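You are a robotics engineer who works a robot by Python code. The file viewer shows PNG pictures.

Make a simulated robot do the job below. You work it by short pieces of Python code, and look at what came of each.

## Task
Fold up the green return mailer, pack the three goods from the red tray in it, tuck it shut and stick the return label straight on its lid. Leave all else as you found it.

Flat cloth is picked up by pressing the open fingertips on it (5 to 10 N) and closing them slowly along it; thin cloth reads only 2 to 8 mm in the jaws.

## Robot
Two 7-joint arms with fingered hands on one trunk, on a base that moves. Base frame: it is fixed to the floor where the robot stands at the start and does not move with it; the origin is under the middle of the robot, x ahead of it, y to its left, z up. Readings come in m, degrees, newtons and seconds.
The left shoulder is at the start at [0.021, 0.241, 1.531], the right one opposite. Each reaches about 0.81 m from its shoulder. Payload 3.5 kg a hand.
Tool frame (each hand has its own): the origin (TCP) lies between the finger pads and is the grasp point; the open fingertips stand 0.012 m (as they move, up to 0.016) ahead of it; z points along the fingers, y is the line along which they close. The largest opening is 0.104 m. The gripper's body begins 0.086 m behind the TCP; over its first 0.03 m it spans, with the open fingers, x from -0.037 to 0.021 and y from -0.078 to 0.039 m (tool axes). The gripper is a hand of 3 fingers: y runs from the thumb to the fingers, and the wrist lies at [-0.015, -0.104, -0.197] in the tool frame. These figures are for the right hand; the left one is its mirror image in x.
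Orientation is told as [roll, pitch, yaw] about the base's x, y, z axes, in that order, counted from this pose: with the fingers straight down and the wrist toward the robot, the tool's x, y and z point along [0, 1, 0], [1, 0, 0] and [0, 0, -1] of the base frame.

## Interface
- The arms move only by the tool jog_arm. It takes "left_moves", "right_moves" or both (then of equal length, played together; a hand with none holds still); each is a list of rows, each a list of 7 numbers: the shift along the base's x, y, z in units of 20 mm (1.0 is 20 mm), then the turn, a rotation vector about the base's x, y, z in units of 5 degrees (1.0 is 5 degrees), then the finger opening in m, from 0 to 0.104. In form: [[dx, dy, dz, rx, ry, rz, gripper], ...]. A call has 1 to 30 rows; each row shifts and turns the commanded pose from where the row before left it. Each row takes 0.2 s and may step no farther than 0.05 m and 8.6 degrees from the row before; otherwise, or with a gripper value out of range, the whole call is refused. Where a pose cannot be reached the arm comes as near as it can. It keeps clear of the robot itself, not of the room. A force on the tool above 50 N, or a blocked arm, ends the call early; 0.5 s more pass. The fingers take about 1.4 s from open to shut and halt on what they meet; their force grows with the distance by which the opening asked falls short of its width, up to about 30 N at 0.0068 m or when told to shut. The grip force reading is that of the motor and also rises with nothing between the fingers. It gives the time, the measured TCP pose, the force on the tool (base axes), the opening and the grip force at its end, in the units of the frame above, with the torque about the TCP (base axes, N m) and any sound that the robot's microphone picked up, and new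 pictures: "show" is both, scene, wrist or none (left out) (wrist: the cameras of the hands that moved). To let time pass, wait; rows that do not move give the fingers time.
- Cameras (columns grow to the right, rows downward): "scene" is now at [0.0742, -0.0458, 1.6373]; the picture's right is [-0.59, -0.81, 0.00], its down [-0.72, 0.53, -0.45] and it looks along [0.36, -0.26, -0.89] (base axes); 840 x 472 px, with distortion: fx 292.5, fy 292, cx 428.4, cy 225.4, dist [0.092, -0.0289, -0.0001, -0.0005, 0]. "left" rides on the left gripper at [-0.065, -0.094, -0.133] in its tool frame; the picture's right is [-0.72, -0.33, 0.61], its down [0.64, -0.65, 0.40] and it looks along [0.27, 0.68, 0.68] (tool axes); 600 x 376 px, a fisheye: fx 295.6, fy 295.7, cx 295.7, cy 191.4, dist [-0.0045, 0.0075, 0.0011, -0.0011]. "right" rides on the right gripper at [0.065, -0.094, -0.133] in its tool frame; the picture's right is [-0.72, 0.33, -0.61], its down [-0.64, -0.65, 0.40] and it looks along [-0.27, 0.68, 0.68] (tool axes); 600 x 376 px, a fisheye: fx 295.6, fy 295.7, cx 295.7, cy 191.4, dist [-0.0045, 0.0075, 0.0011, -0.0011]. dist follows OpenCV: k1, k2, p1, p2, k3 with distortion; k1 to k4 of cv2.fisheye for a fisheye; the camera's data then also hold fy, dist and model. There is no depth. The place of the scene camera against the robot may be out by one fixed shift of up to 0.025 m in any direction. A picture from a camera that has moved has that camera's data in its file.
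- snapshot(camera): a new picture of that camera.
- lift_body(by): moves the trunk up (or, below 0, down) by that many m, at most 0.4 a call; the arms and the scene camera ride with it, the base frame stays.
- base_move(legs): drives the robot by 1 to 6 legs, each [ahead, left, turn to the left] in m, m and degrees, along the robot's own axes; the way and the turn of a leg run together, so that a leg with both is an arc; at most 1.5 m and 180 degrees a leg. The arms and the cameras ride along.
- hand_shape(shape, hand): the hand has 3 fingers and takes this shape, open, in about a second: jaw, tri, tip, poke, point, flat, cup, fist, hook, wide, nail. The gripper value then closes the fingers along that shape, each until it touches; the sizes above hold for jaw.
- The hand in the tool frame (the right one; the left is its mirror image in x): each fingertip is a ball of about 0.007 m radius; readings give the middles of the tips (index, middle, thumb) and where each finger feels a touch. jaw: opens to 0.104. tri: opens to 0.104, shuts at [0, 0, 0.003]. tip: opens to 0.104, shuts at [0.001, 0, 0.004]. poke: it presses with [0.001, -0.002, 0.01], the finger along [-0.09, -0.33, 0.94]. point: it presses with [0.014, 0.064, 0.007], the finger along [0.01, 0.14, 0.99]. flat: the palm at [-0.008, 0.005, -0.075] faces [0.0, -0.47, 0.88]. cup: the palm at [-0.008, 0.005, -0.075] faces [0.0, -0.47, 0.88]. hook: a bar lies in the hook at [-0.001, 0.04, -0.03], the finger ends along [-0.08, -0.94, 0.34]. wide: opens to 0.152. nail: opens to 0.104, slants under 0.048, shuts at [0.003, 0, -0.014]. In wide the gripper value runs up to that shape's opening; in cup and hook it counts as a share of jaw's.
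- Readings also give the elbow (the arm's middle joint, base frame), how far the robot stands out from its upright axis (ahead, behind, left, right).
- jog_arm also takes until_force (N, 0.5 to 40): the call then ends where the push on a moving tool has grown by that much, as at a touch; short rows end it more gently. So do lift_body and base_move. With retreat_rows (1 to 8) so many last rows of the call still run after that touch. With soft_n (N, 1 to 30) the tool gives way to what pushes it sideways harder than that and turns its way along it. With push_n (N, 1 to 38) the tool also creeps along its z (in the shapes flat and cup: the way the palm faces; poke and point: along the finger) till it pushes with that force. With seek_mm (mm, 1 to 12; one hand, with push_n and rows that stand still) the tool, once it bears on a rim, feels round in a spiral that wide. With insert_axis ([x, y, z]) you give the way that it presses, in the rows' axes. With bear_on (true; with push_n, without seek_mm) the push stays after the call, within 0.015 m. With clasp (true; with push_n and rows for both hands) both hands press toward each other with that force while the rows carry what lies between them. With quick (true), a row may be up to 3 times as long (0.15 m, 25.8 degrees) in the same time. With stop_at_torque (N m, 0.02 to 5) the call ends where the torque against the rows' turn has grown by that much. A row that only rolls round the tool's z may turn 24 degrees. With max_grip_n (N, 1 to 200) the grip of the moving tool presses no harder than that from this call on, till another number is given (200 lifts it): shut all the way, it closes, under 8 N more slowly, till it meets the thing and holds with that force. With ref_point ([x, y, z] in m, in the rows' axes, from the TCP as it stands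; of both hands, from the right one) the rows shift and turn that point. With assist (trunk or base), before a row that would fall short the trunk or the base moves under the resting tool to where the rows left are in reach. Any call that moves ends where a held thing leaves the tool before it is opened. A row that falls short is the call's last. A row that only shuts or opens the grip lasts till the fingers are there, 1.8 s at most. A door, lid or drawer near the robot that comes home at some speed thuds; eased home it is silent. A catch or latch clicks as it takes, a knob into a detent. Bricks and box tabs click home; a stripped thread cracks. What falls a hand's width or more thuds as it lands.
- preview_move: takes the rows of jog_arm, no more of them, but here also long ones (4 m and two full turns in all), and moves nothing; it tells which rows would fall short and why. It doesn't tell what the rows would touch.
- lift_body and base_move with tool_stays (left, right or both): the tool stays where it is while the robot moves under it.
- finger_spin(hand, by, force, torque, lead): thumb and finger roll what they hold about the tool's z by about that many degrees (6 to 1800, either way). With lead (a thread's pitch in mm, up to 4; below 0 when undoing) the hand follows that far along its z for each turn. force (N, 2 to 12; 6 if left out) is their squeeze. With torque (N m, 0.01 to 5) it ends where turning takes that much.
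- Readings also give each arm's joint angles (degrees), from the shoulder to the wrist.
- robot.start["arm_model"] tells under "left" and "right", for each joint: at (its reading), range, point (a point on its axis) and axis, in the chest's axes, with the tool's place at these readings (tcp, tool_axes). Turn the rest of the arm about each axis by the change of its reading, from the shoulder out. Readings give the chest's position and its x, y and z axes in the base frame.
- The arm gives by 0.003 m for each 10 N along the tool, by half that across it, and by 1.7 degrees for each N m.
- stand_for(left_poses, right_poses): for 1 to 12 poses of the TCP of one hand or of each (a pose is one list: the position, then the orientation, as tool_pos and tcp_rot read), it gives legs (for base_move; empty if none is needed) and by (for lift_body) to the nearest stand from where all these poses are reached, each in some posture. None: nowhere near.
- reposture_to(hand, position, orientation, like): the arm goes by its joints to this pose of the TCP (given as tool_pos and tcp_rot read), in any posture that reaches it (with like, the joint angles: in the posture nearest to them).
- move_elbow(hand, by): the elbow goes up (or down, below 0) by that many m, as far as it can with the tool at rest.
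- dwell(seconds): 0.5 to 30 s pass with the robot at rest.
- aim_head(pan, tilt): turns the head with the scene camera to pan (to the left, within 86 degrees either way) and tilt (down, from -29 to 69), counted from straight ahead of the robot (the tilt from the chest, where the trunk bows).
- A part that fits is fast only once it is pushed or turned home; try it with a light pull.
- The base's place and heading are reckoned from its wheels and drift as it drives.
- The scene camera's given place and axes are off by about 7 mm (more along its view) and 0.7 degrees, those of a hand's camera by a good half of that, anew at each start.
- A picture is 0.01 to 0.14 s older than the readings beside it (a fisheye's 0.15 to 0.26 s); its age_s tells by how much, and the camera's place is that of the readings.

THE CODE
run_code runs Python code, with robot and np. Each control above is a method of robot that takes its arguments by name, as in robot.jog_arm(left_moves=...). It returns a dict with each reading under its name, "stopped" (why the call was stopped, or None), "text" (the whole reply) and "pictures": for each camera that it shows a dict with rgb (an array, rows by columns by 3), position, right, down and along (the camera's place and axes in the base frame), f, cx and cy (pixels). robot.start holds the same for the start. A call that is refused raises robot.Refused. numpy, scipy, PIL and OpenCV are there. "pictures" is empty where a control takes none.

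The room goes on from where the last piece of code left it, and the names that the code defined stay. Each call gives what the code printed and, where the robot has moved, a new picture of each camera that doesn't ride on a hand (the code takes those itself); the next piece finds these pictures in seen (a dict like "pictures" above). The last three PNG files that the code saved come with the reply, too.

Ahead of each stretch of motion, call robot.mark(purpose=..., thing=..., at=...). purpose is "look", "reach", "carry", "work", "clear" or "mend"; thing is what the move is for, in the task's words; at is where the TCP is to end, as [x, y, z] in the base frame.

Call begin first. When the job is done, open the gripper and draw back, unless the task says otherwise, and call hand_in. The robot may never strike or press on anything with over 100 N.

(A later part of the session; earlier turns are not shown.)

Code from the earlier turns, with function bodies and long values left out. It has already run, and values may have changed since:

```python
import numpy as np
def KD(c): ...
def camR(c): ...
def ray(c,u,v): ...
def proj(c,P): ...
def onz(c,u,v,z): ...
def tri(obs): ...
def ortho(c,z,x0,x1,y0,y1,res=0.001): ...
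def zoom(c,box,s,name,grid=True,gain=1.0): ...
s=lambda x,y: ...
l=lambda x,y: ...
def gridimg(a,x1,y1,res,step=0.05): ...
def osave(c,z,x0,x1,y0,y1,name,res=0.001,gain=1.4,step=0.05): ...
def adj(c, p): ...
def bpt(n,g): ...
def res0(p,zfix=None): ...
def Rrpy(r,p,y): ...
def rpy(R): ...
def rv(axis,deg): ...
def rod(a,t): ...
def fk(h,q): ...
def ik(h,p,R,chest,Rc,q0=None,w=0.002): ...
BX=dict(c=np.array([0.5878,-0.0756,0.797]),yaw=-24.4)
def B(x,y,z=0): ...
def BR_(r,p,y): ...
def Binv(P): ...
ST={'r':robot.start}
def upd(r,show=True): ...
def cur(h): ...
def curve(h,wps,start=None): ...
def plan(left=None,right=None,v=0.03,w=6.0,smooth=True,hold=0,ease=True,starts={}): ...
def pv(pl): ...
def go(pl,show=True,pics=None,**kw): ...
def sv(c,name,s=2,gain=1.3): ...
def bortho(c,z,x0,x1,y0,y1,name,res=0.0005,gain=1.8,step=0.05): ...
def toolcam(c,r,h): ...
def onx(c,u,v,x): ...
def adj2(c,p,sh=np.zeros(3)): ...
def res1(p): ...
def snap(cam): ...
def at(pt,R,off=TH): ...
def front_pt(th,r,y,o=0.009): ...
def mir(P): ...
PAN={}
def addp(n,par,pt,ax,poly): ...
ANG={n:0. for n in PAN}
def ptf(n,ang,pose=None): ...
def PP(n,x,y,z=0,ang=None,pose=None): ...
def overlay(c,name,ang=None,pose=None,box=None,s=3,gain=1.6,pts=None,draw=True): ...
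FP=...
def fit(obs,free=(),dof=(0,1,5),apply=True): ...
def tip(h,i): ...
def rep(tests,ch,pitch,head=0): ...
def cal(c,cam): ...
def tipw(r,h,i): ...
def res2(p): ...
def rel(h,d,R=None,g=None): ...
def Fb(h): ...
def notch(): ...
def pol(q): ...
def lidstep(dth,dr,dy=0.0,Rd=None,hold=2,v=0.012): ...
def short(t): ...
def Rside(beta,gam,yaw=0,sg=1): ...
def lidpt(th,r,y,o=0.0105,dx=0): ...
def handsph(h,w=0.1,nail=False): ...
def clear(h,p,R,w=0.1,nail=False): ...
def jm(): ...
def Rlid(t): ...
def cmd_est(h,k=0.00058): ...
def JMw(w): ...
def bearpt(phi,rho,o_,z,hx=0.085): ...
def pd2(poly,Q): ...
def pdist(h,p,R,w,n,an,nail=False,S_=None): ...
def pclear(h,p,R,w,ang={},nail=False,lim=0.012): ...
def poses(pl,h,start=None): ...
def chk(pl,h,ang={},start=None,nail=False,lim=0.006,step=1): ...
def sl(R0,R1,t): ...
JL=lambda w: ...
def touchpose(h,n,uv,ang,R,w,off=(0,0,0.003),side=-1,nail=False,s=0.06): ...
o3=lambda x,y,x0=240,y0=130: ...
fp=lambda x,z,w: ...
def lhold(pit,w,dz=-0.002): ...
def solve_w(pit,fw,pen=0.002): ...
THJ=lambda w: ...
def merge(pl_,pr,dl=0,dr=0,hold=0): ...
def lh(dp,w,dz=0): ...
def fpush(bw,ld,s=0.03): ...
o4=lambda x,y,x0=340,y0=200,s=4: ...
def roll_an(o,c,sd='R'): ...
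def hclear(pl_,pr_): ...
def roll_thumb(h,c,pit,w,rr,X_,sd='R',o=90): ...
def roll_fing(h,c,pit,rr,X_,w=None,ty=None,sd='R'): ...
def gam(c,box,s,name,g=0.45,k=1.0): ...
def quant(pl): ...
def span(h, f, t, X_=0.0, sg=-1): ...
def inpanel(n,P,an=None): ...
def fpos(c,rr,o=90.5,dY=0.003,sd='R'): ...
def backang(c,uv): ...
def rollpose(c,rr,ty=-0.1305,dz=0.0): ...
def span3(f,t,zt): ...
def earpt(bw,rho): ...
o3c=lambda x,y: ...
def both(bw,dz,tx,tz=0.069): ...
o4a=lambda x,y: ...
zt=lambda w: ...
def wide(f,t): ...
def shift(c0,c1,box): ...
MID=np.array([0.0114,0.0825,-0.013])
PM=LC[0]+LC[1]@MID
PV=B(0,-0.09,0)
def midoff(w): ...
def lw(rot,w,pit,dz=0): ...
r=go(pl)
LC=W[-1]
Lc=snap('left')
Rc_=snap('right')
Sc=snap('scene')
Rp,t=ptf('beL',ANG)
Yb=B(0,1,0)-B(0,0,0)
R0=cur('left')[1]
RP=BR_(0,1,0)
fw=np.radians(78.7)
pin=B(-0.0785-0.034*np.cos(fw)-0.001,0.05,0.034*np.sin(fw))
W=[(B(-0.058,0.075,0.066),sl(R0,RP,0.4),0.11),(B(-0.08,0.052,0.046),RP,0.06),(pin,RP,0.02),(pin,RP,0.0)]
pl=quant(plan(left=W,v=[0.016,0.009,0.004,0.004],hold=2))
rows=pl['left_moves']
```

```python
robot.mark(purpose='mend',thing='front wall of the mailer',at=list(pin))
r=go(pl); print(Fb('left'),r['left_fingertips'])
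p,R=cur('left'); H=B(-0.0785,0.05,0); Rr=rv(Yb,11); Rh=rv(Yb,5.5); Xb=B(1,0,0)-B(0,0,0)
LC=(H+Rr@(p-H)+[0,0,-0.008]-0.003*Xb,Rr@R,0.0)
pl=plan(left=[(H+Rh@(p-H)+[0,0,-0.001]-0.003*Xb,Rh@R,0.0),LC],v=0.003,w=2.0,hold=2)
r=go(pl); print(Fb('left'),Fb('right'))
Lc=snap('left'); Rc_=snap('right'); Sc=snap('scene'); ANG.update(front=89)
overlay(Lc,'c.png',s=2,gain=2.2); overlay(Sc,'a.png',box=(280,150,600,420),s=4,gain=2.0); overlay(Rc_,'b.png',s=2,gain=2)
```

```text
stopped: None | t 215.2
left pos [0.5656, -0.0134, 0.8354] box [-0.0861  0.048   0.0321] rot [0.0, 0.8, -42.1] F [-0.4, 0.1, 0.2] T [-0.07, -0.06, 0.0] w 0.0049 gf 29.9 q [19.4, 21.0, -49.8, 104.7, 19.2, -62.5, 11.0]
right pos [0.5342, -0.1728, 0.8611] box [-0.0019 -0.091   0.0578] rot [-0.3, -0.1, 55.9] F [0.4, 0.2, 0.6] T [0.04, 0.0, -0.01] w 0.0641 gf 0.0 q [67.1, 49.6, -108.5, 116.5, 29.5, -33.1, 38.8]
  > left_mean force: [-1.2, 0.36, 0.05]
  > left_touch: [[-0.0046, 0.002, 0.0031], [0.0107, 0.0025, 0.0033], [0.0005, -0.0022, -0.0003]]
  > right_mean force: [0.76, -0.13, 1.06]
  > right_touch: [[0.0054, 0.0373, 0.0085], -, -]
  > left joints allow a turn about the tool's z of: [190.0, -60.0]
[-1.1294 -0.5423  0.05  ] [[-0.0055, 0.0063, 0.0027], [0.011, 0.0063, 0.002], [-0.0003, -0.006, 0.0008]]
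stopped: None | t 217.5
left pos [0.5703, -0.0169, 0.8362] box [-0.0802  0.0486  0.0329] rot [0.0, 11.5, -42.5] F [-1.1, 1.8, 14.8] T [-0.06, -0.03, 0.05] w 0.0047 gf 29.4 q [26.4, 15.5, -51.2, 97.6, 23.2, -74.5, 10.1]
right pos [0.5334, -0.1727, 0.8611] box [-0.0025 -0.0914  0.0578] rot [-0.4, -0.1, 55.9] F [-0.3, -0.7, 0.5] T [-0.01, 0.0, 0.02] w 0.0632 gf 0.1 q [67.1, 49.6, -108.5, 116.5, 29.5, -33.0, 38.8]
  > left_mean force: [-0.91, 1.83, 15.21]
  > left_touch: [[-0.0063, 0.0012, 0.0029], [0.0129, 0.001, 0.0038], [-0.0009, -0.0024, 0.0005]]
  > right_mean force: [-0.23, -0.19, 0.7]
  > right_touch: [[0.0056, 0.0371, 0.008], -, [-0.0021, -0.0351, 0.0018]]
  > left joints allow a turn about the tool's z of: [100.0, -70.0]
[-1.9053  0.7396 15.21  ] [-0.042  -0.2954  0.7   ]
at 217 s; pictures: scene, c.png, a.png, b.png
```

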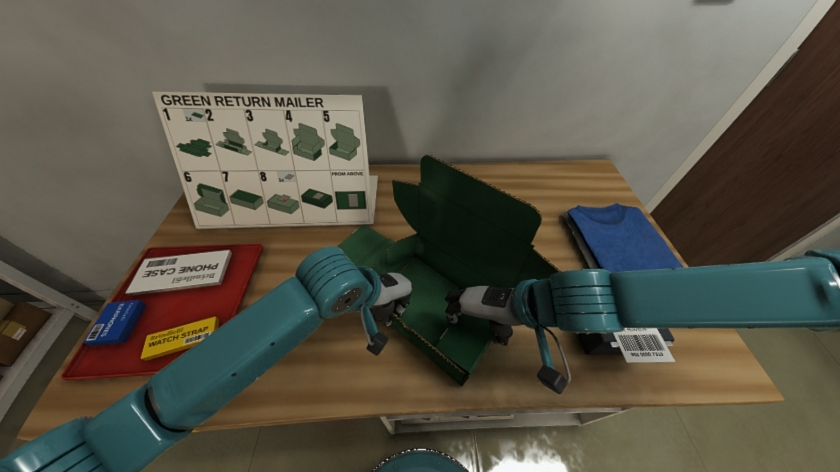

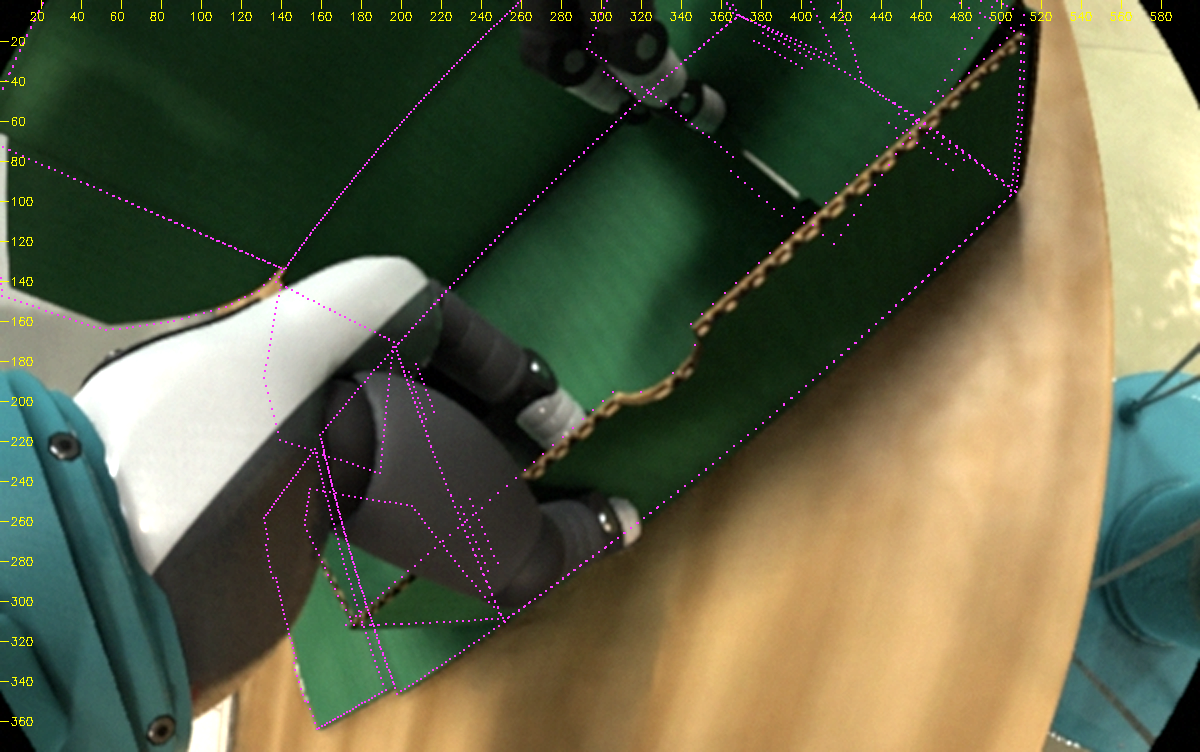

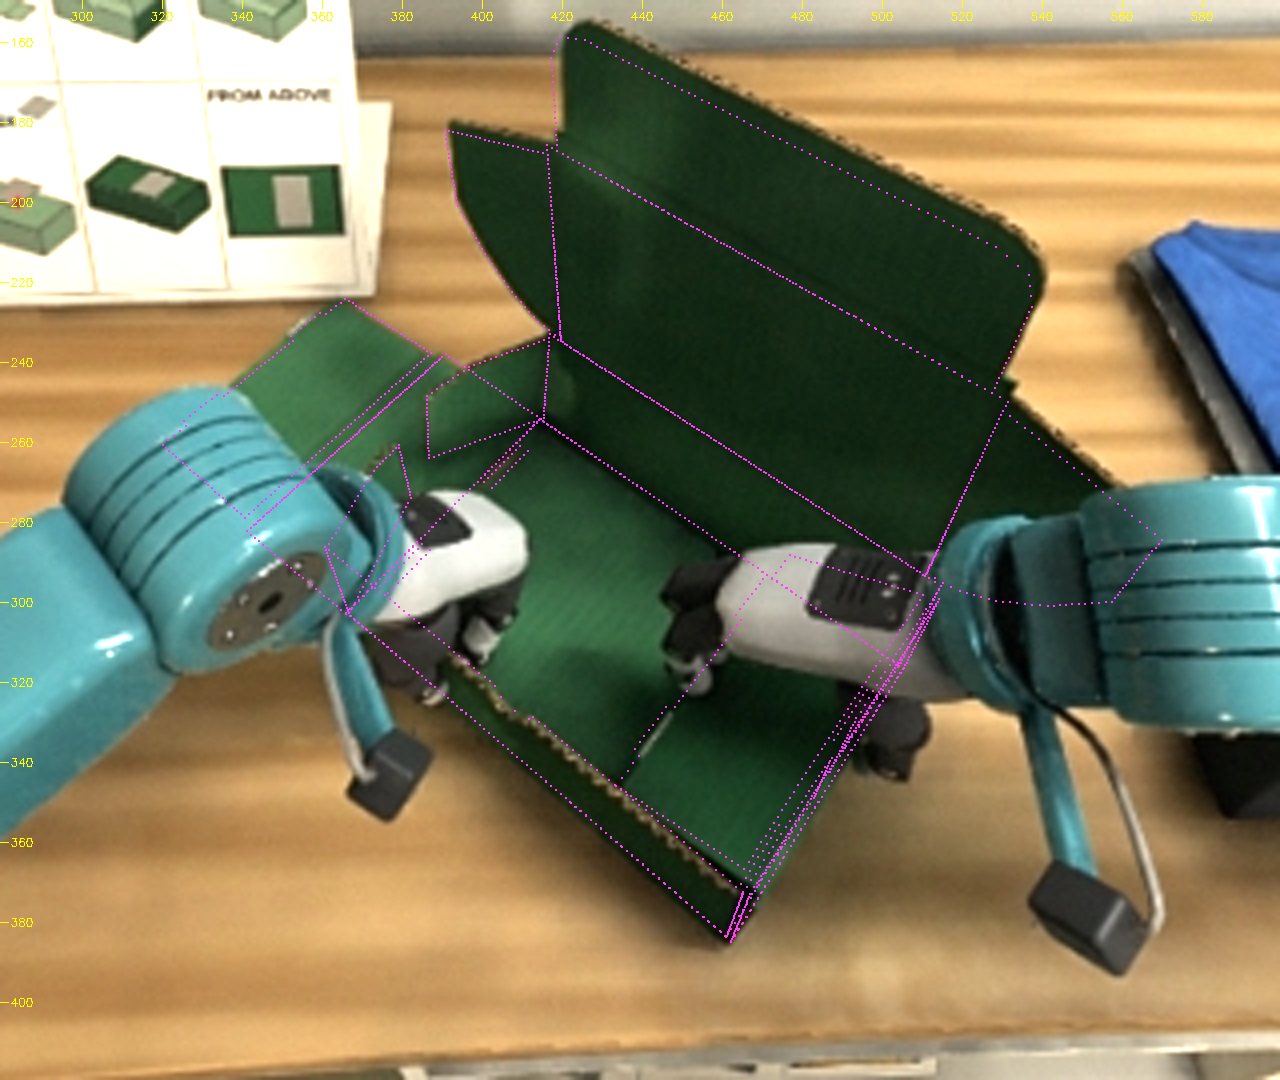

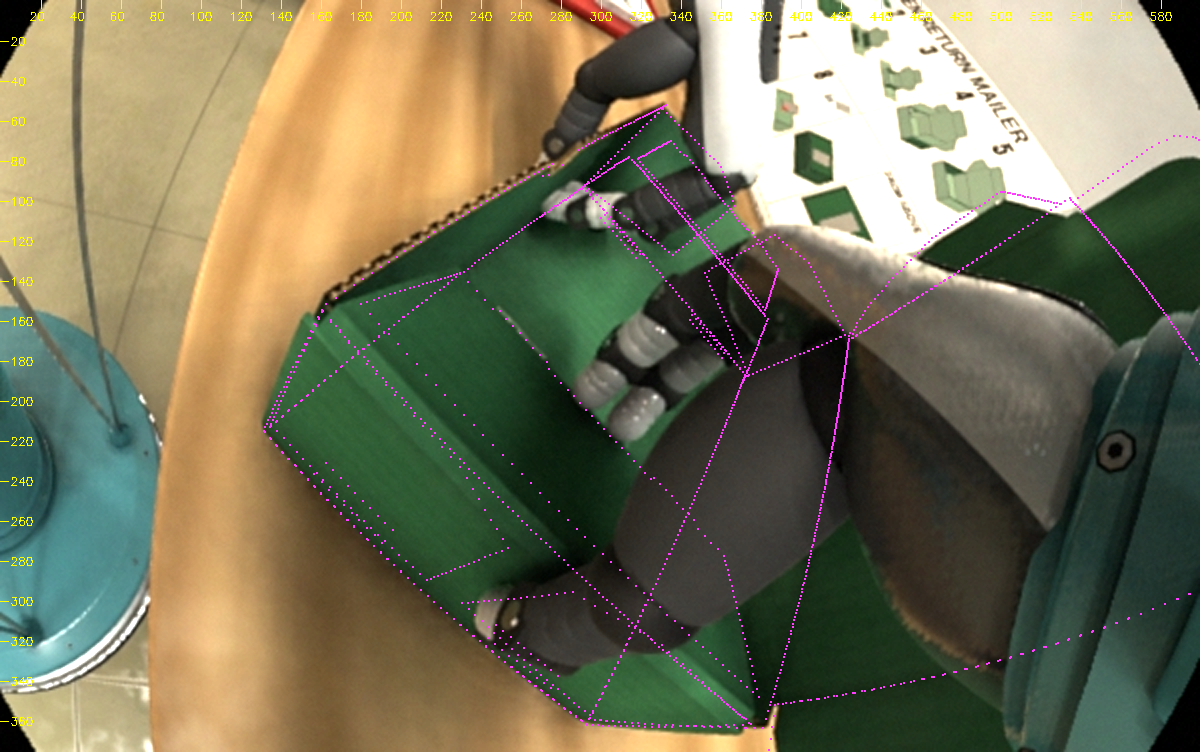

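```python
import inspect
S=snap('scene'); Wr=snap('right'); Wl=snap('left')
print(ANG)
overlay(S,'s.png',box=(280,120,600,380),s=4,gain=1.3,draw=False)
overlay(Wr,'r.png',s=2,gain=1.3,draw=False)
overlay(Wl,'l.png',s=2,gain=1.3,draw=False)
upd(ST['r']);
for h in ('left','right'):
    print(h,[np.round(Binv(tip(h,i)),4) for i in range(3)],Fb(h))
```

```text
{'base': 0.0, 'front': 89, 'back': np.float64(84.09153793156236), 'lid': 8.8, 'tuck': 0.0, 'feL': np.float64(71.83768313711388), 'beL': np.float64(65.4634772105516), 'outL': 0.0, 'topL': 0.0, 'inL': 0.0, 'flL': 0.0, 'feR': 90, 'beR': 90, 'outR': 90, 'topR': 59.5, 'inR': 59.5, 'flR': np.float64(-1.3382281798842435)}
stopped: None | t 217.5
left pos [0.5703, -0.0169, 0.8362] box [-0.0802  0.0486  0.0329] rot [0.0, 11.5, -42.5] F [-1.1, 1.8, 14.8] T [-0.06, -0.03, 0.05] w 0.0047 gf 29.4 q [26.4, 15.5, -51.2, 97.6, 23.2, -74.5, 10.1]
right pos [0.5334, -0.1727, 0.8611] box [-0.0025 -0.0914  0.0578] rot [-0.4, -0.1, 55.9] F [-0.3, -0.7, 0.5] T [-0.01, 0.0, 0.02] w 0.0632 gf 0.1 q [67.1, 49.6, -108.5, 116.5, 29.5, -33.0, 38.8]
  > left_mean force: [-0.91, 1.83, 15.21]
  > left_touch: [[-0.0063, 0.0012, 0.0029], [0.0129, 0.001, 0.0038], [-0.0009, -0.0024, 0.0005]]
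  > right_mean force: [-0.23, -0.19, 0.7]
  > right_touch: [[0.0056, 0.0371, 0.008], -, [-0.0021, -0.0351, 0.0018]]
  > left joints allow a turn about the tool's z of: [100.0, -70.0]
left [array([-0.0755,  0.0425,  0.0306]), array([-0.0745,  0.0594,  0.0299]), array([-0.0881,  0.0474,  0.0333])] [-1.9053  0.7396 15.21  ]
right [array([-0.0145, -0.0528,  0.0552]), array([ 0.0024, -0.051 ,  0.0549]), array([ 0.004 , -0.1336,  0.0553])] [-0.042  -0.2954  0.7   ]
at 217 s; pictures: s.png, r.png, l.png
```

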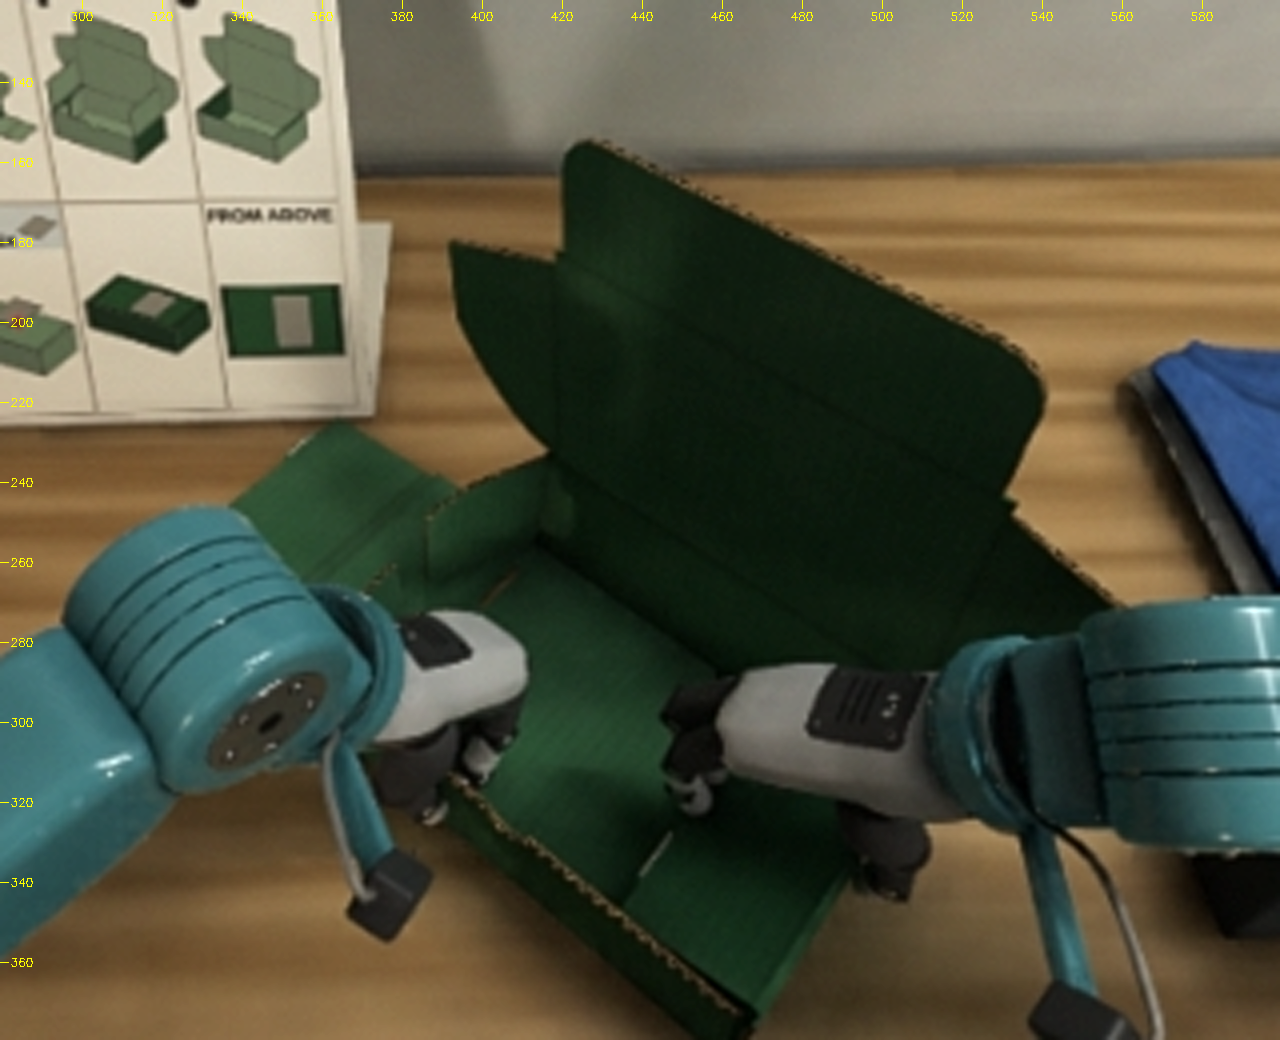

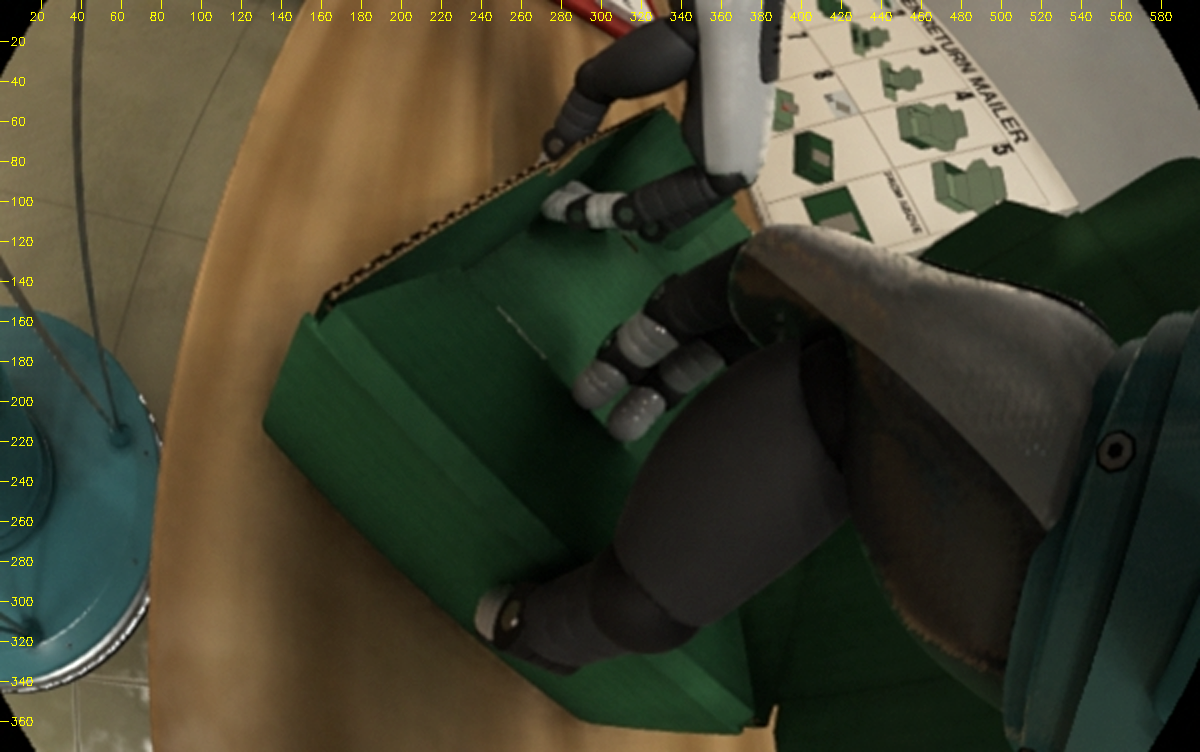

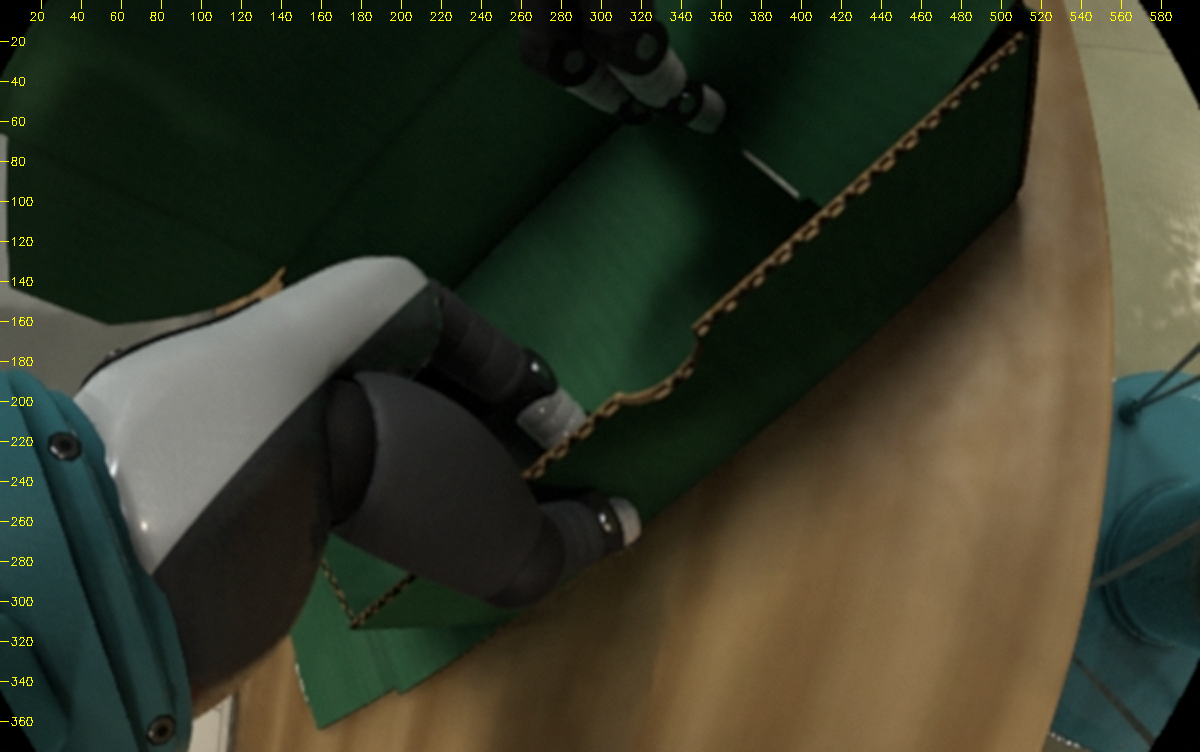

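```python
for c,rr in [(119,0.067),(130,0.064),(140,0.062),(150,0.06),(165,0.058),(175,0.056),(180,0.055)]:
    p,R,w=rollpose(c,rr); print(c,np.round(fpos(c,rr),4),np.round(Binv(p),4),np.round(rpy(R),1),round(w,4),pclear('right',p,R,w,roll_an(90,c),lim=0.004))
wp=[rollpose(130,0.065),rollpose(142,0.063),rollpose(152,0.061)]
pl=quant(plan(right=wp,v=0.006,w=3,hold=2))
print(np.round(pl['right_moves'],3)); pv(pl)
```

```text
119 [-0.0483  0.0565] [ 0.0002 -0.0894  0.0604] [-0.   0.2 47.7] 0.0682 {'feR': (0.0035, 40), 'outR': (-0.0015, 40), 'topR': (0.0023, 37), 'inR': (0.0018, 50)}
130 [-0.0562  0.0463] [ 0.0002 -0.0933  0.0501] [-0.   0.2 47.7] 0.0604 {'feR': (0.0034, 40), 'outR': (-0.0015, 40), 'topR': (0.0035, 34), 'inR': (0.0023, 50)}
140 [-0.064   0.0382] [ 0.0002 -0.0972  0.0421] [ 0.   0.3 47.7] 0.0525 {'feR': (0.0034, 40), 'outR': (-0.0015, 40), 'inR': (0.0027, 50)}
150 [-0.0727  0.0318] [ 0.0002 -0.1016  0.0357] [ 0.   0.3 47.7] 0.0438 {'feR': (0.0033, 40), 'outR': (-0.0015, 40), 'inR': (0.003, 60)}
165 [-0.0867  0.0246] [ 0.0002 -0.1086  0.0285] [-0.   0.4 47.7] 0.0299 {'feR': (0.0032, 40), 'outR': (-0.0015, 40), 'inR': (0.0032, 50)}
175 [-0.0965  0.0227] [ 0.0002 -0.1135  0.0265] [ 0.   0.5 47.7] 0.0201 {'feR': (0.0032, 40), 'outR': (-0.0015, 40), 'inR': (0.0032, 50)}
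180 [-0.1013  0.0224] [ 0.0002 -0.1159  0.0262] [ 0.   0.6 47.7] 0.0153 {'feR': (0.0032, 40), 'outR': (-0.0015, 40), 'inR': (0.0032, 50)}
[[ 0.022 -0.017 -0.047 -0.     0.018 -0.293  0.066]
 [ 0.023 -0.048 -0.135 -0.001  0.037 -0.585  0.062]
 [ 0.005 -0.062 -0.174 -0.001  0.037 -0.585  0.062]
 [-0.032 -0.075 -0.224 -0.002  0.013 -0.186  0.058]
 [-0.106 -0.099 -0.283 -0.003  0.002 -0.     0.053]
 [-0.11  -0.12  -0.244 -0.004  0.004 -0.     0.046]
 [-0.064 -0.07  -0.114 -0.002  0.002 -0.     0.043]
 [ 0.     0.     0.     0.     0.     0.     0.043]
 [ 0.     0.     0.     0.     0.     0.     0.043]]
9 rows: every row is in reach
right fingertips at the last pose, as now bent (base frame): [[0.55, -0.149, 0.834], [0.562, -0.161, 0.834], [0.5, -0.214, 0.836]]
at 217 s; pictures: scene
```

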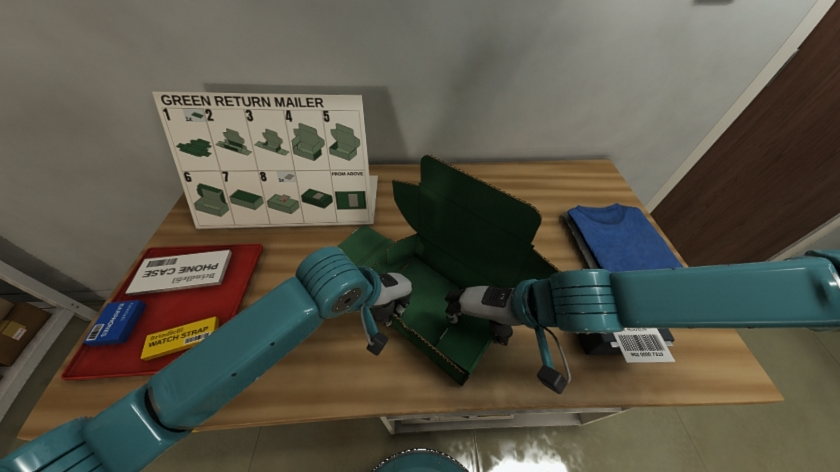

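```python
robot.mark(purpose='work',thing='right inner side wall of the green mailer',at=list(map(float,wp[-1][0])))
r=go(pl,pics='wrist',until_force=14)
print(Fb('right'),[np.round(Binv(tip('right',i)),4) for i in range(3)])
Wr=snap('right'); Wl=snap('left'); S=snap('scene')
overlay(Wr,'r.png',s=2,gain=1.4,draw=False); overlay(Wl,'l.png',s=2,gain=1.4,draw=False); overlay(S,'s.png',box=(340,200,580,400),s=5,gain=1.4,draw=False)
```

```text
stopped: None | t 219.7
left pos [0.5703, -0.0169, 0.8362] box [-0.0802  0.0486  0.0329] rot [-0.1, 11.5, -42.5] F [-0.4, 1.4, 14.1] T [-0.07, -0.05, 0.03] w 0.0047 gf 30.2 q [26.4, 15.4, -51.2, 97.4, 23.1, -74.3, 10.1]
right pos [0.5299, -0.1802, 0.839] box [-0.0001 -0.0993  0.0357] rot [0.2, 0.1, 47.8] F [1.3, 1.8, 5.9] T [0.08, -0.02, -0.02] w 0.0445 gf 4.7 q [59.5, 50.1, -104.4, 115.3, 19.7, -36.3, 49.2]
  > left_mean force: [-0.41, 1.42, 14.34]
  > left_touch: [[-0.0055, 0.0009, 0.0034], [0.0117, 0.0013, 0.004], [-0.0005, -0.0036, 0.0001]]
  > right_mean force: [1.17, 2.4, 5.8]
  > right_touch: [[0.0064, 0.0245, 0.0067], [-0.0116, 0.0254, 0.0083], [-0.0001, -0.0233, 0.0021]]
  > right joints allow a turn about the tool's z of: [100.0, -30.0]
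[-0.7519  2.5619  5.8   ] [array([-0.0069, -0.0716,  0.0314]), array([ 0.0102, -0.0684,  0.0303]), array([-0.0001, -0.1281,  0.0333])]
at 220 s; pictures: scene, r.png, l.png, s.png
```

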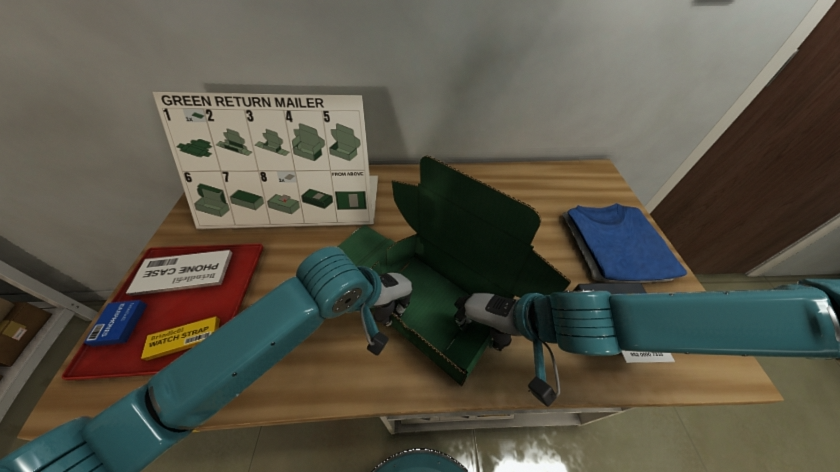

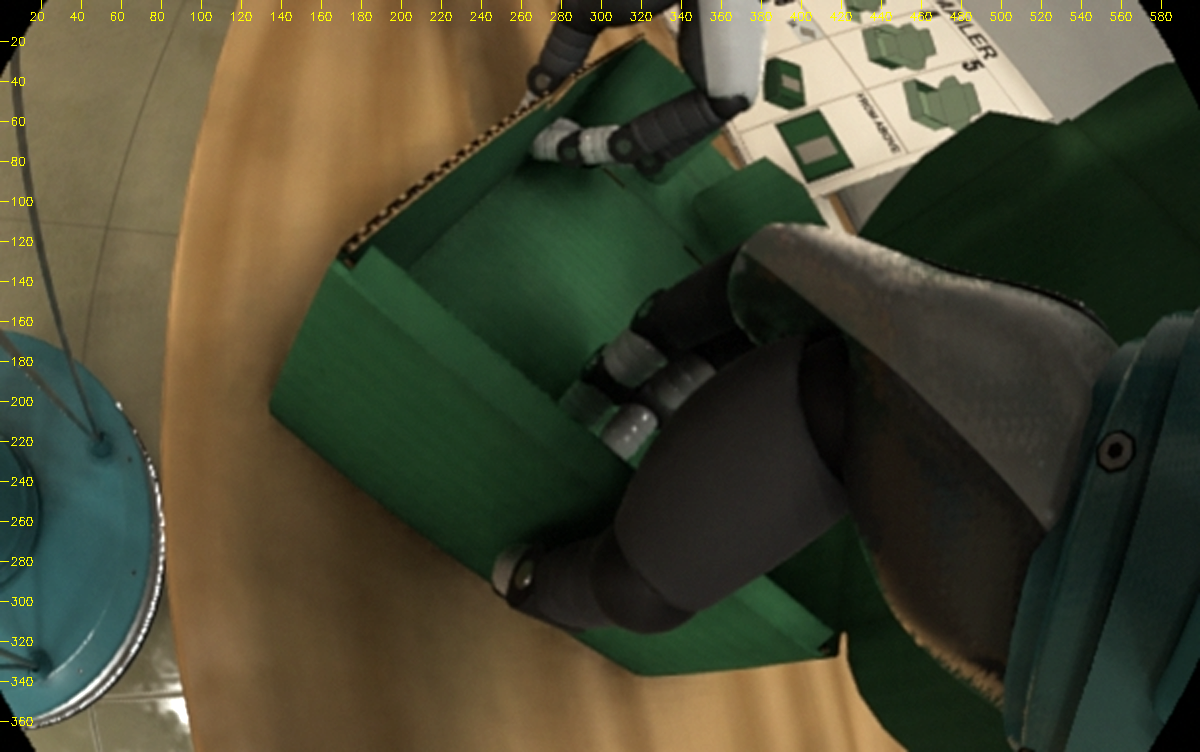

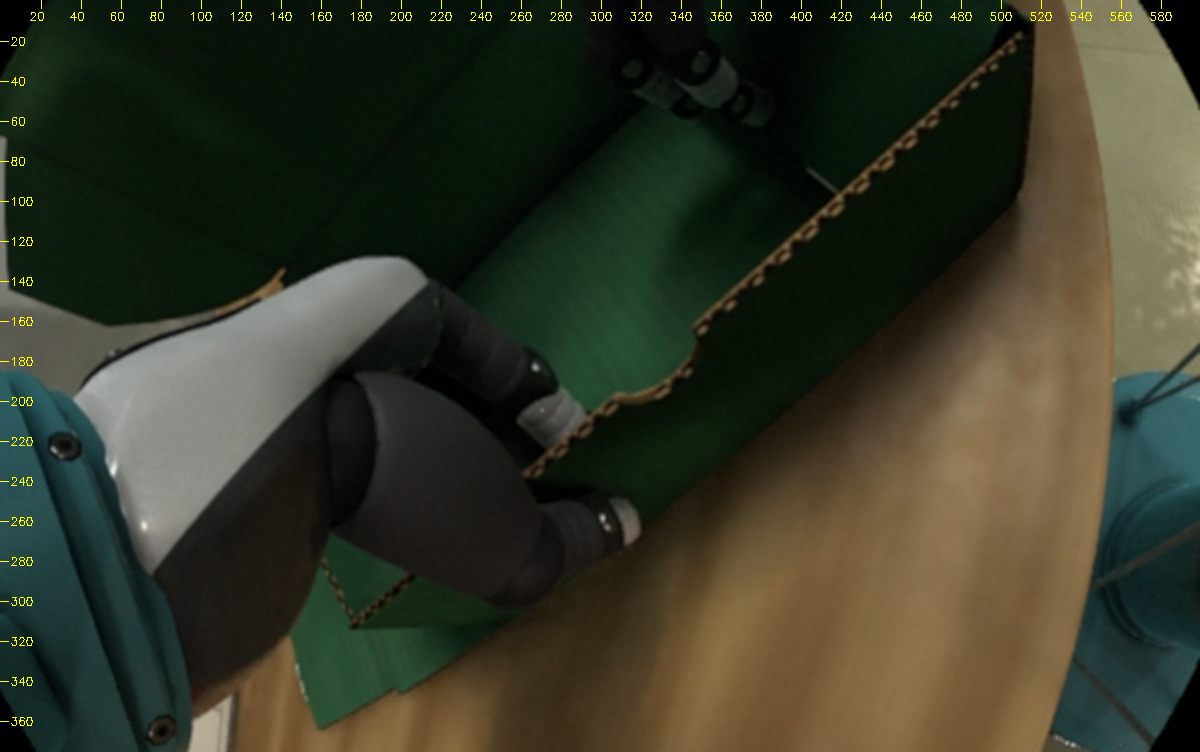

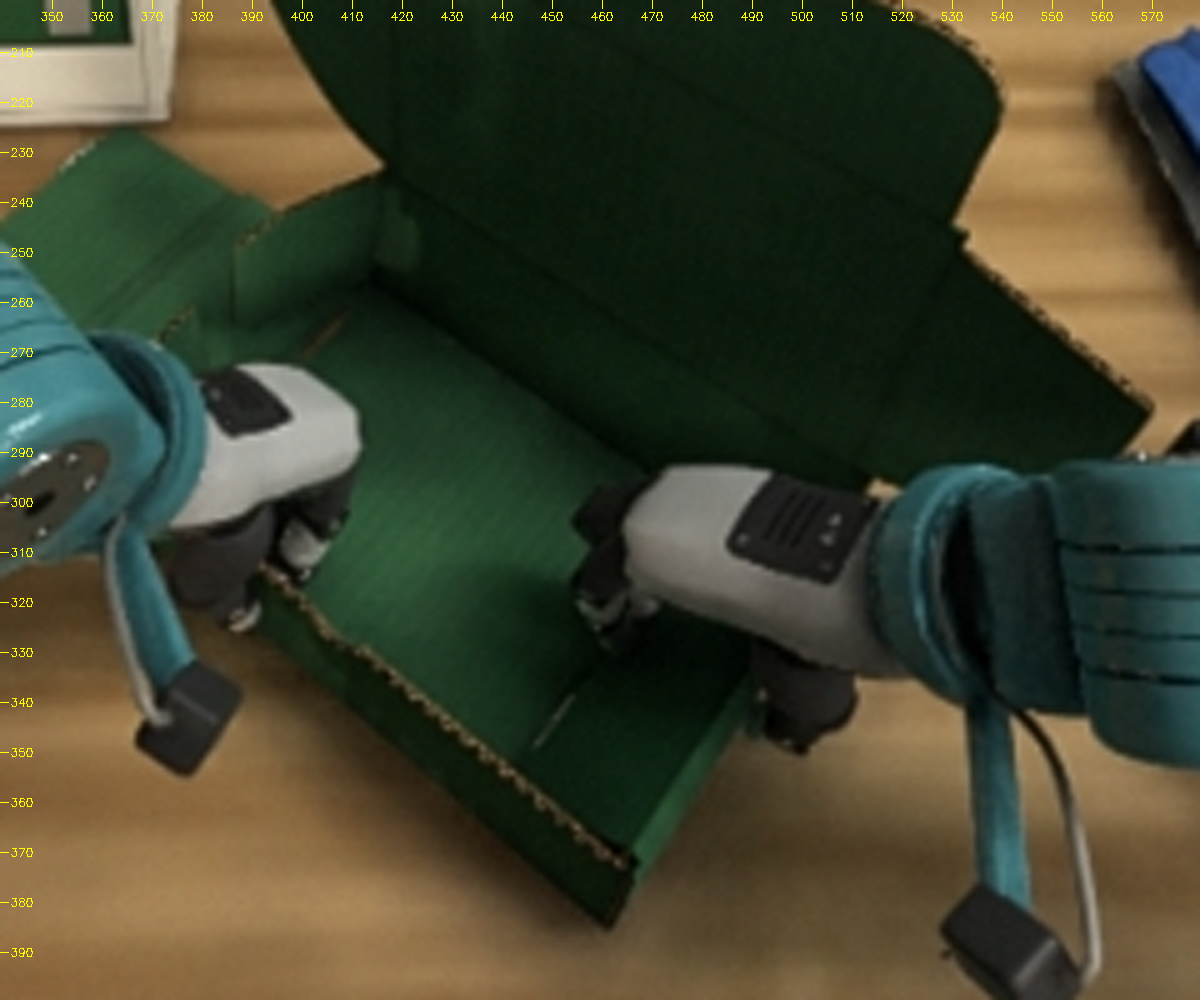

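```python
RC=wp[-1]
wp=[rollpose(160,0.060),rollpose(168,0.059)]
pl=quant(plan(right=wp,v=0.005,w=3,hold=2,starts={'right':RC}))
print(np.round(pl['right_moves'],3))
r=go(pl,pics='wrist',until_force=14)
print(Fb('right'),[np.round(Binv(tip('right',i)),4) for i in range(3)])
Wr=snap('right'); Wl=snap('left'); S=snap('scene')
overlay(Wr,'r.png',s=2,gain=1.4,draw=False); overlay(Wl,'l.png',s=2,gain=1.4,draw=False); overlay(S,'s.png',box=(340,200,580,400),s=5,gain=1.4,draw=False)
```

```text
[[-0.037 -0.041 -0.07  -0.002  0.002  0.     0.043]
 [-0.081 -0.089 -0.128 -0.004  0.004 -0.     0.036]
 [-0.091 -0.1   -0.113 -0.007  0.006 -0.     0.027]
 [-0.049 -0.054 -0.051 -0.003  0.003  0.     0.027]
 [ 0.     0.     0.     0.     0.     0.     0.027]
 [ 0.     0.     0.     0.     0.     0.     0.027]]
stopped: None | t 221.1
left pos [0.5703, -0.0169, 0.8362] box [-0.0802  0.0486  0.0329] rot [-0.1, 11.5, -42.5] F [-0.1, 0.9, 14.1] T [-0.05, -0.04, -0.01] w 0.0047 gf 30.4 q [26.4, 15.4, -51.3, 97.4, 23.1, -74.3, 10.1]
right pos [0.5273, -0.1842, 0.8378] box [ 0.0007 -0.104   0.0345] rot [0.1, -0.9, 48.1] F [6.8, 6.7, 12.3] T [0.28, -0.3, -0.03] w 0.0438 gf 4.6 q [57.9, 51.1, -103.8, 115.4, 17.5, -35.1, 49.7]
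  > left_mean force: [-0.44, 0.66, 13.93]
  > left_touch: [[-0.006, 0.0008, 0.0029], [0.0127, 0.0013, 0.0037], [-0.0008, -0.0028, 0.0003]]
  > right_mean force: [6.22, 6.92, 12.38]
  > right_touch: [[0.0059, 0.0268, 0.006], [-0.0128, 0.0293, 0.0104], [-0.001, -0.0187, 0.0029]]
  > right joints allow a turn about the tool's z of: [100.0, -30.0]
[-0.0642  9.3043 12.38  ] [array([-0.0057, -0.0737,  0.0305]), array([ 0.0111, -0.072 ,  0.0312]), array([ 0.0022, -0.1302,  0.0309])]
at 221 s; pictures: scene, r.png, l.png, s.png
```

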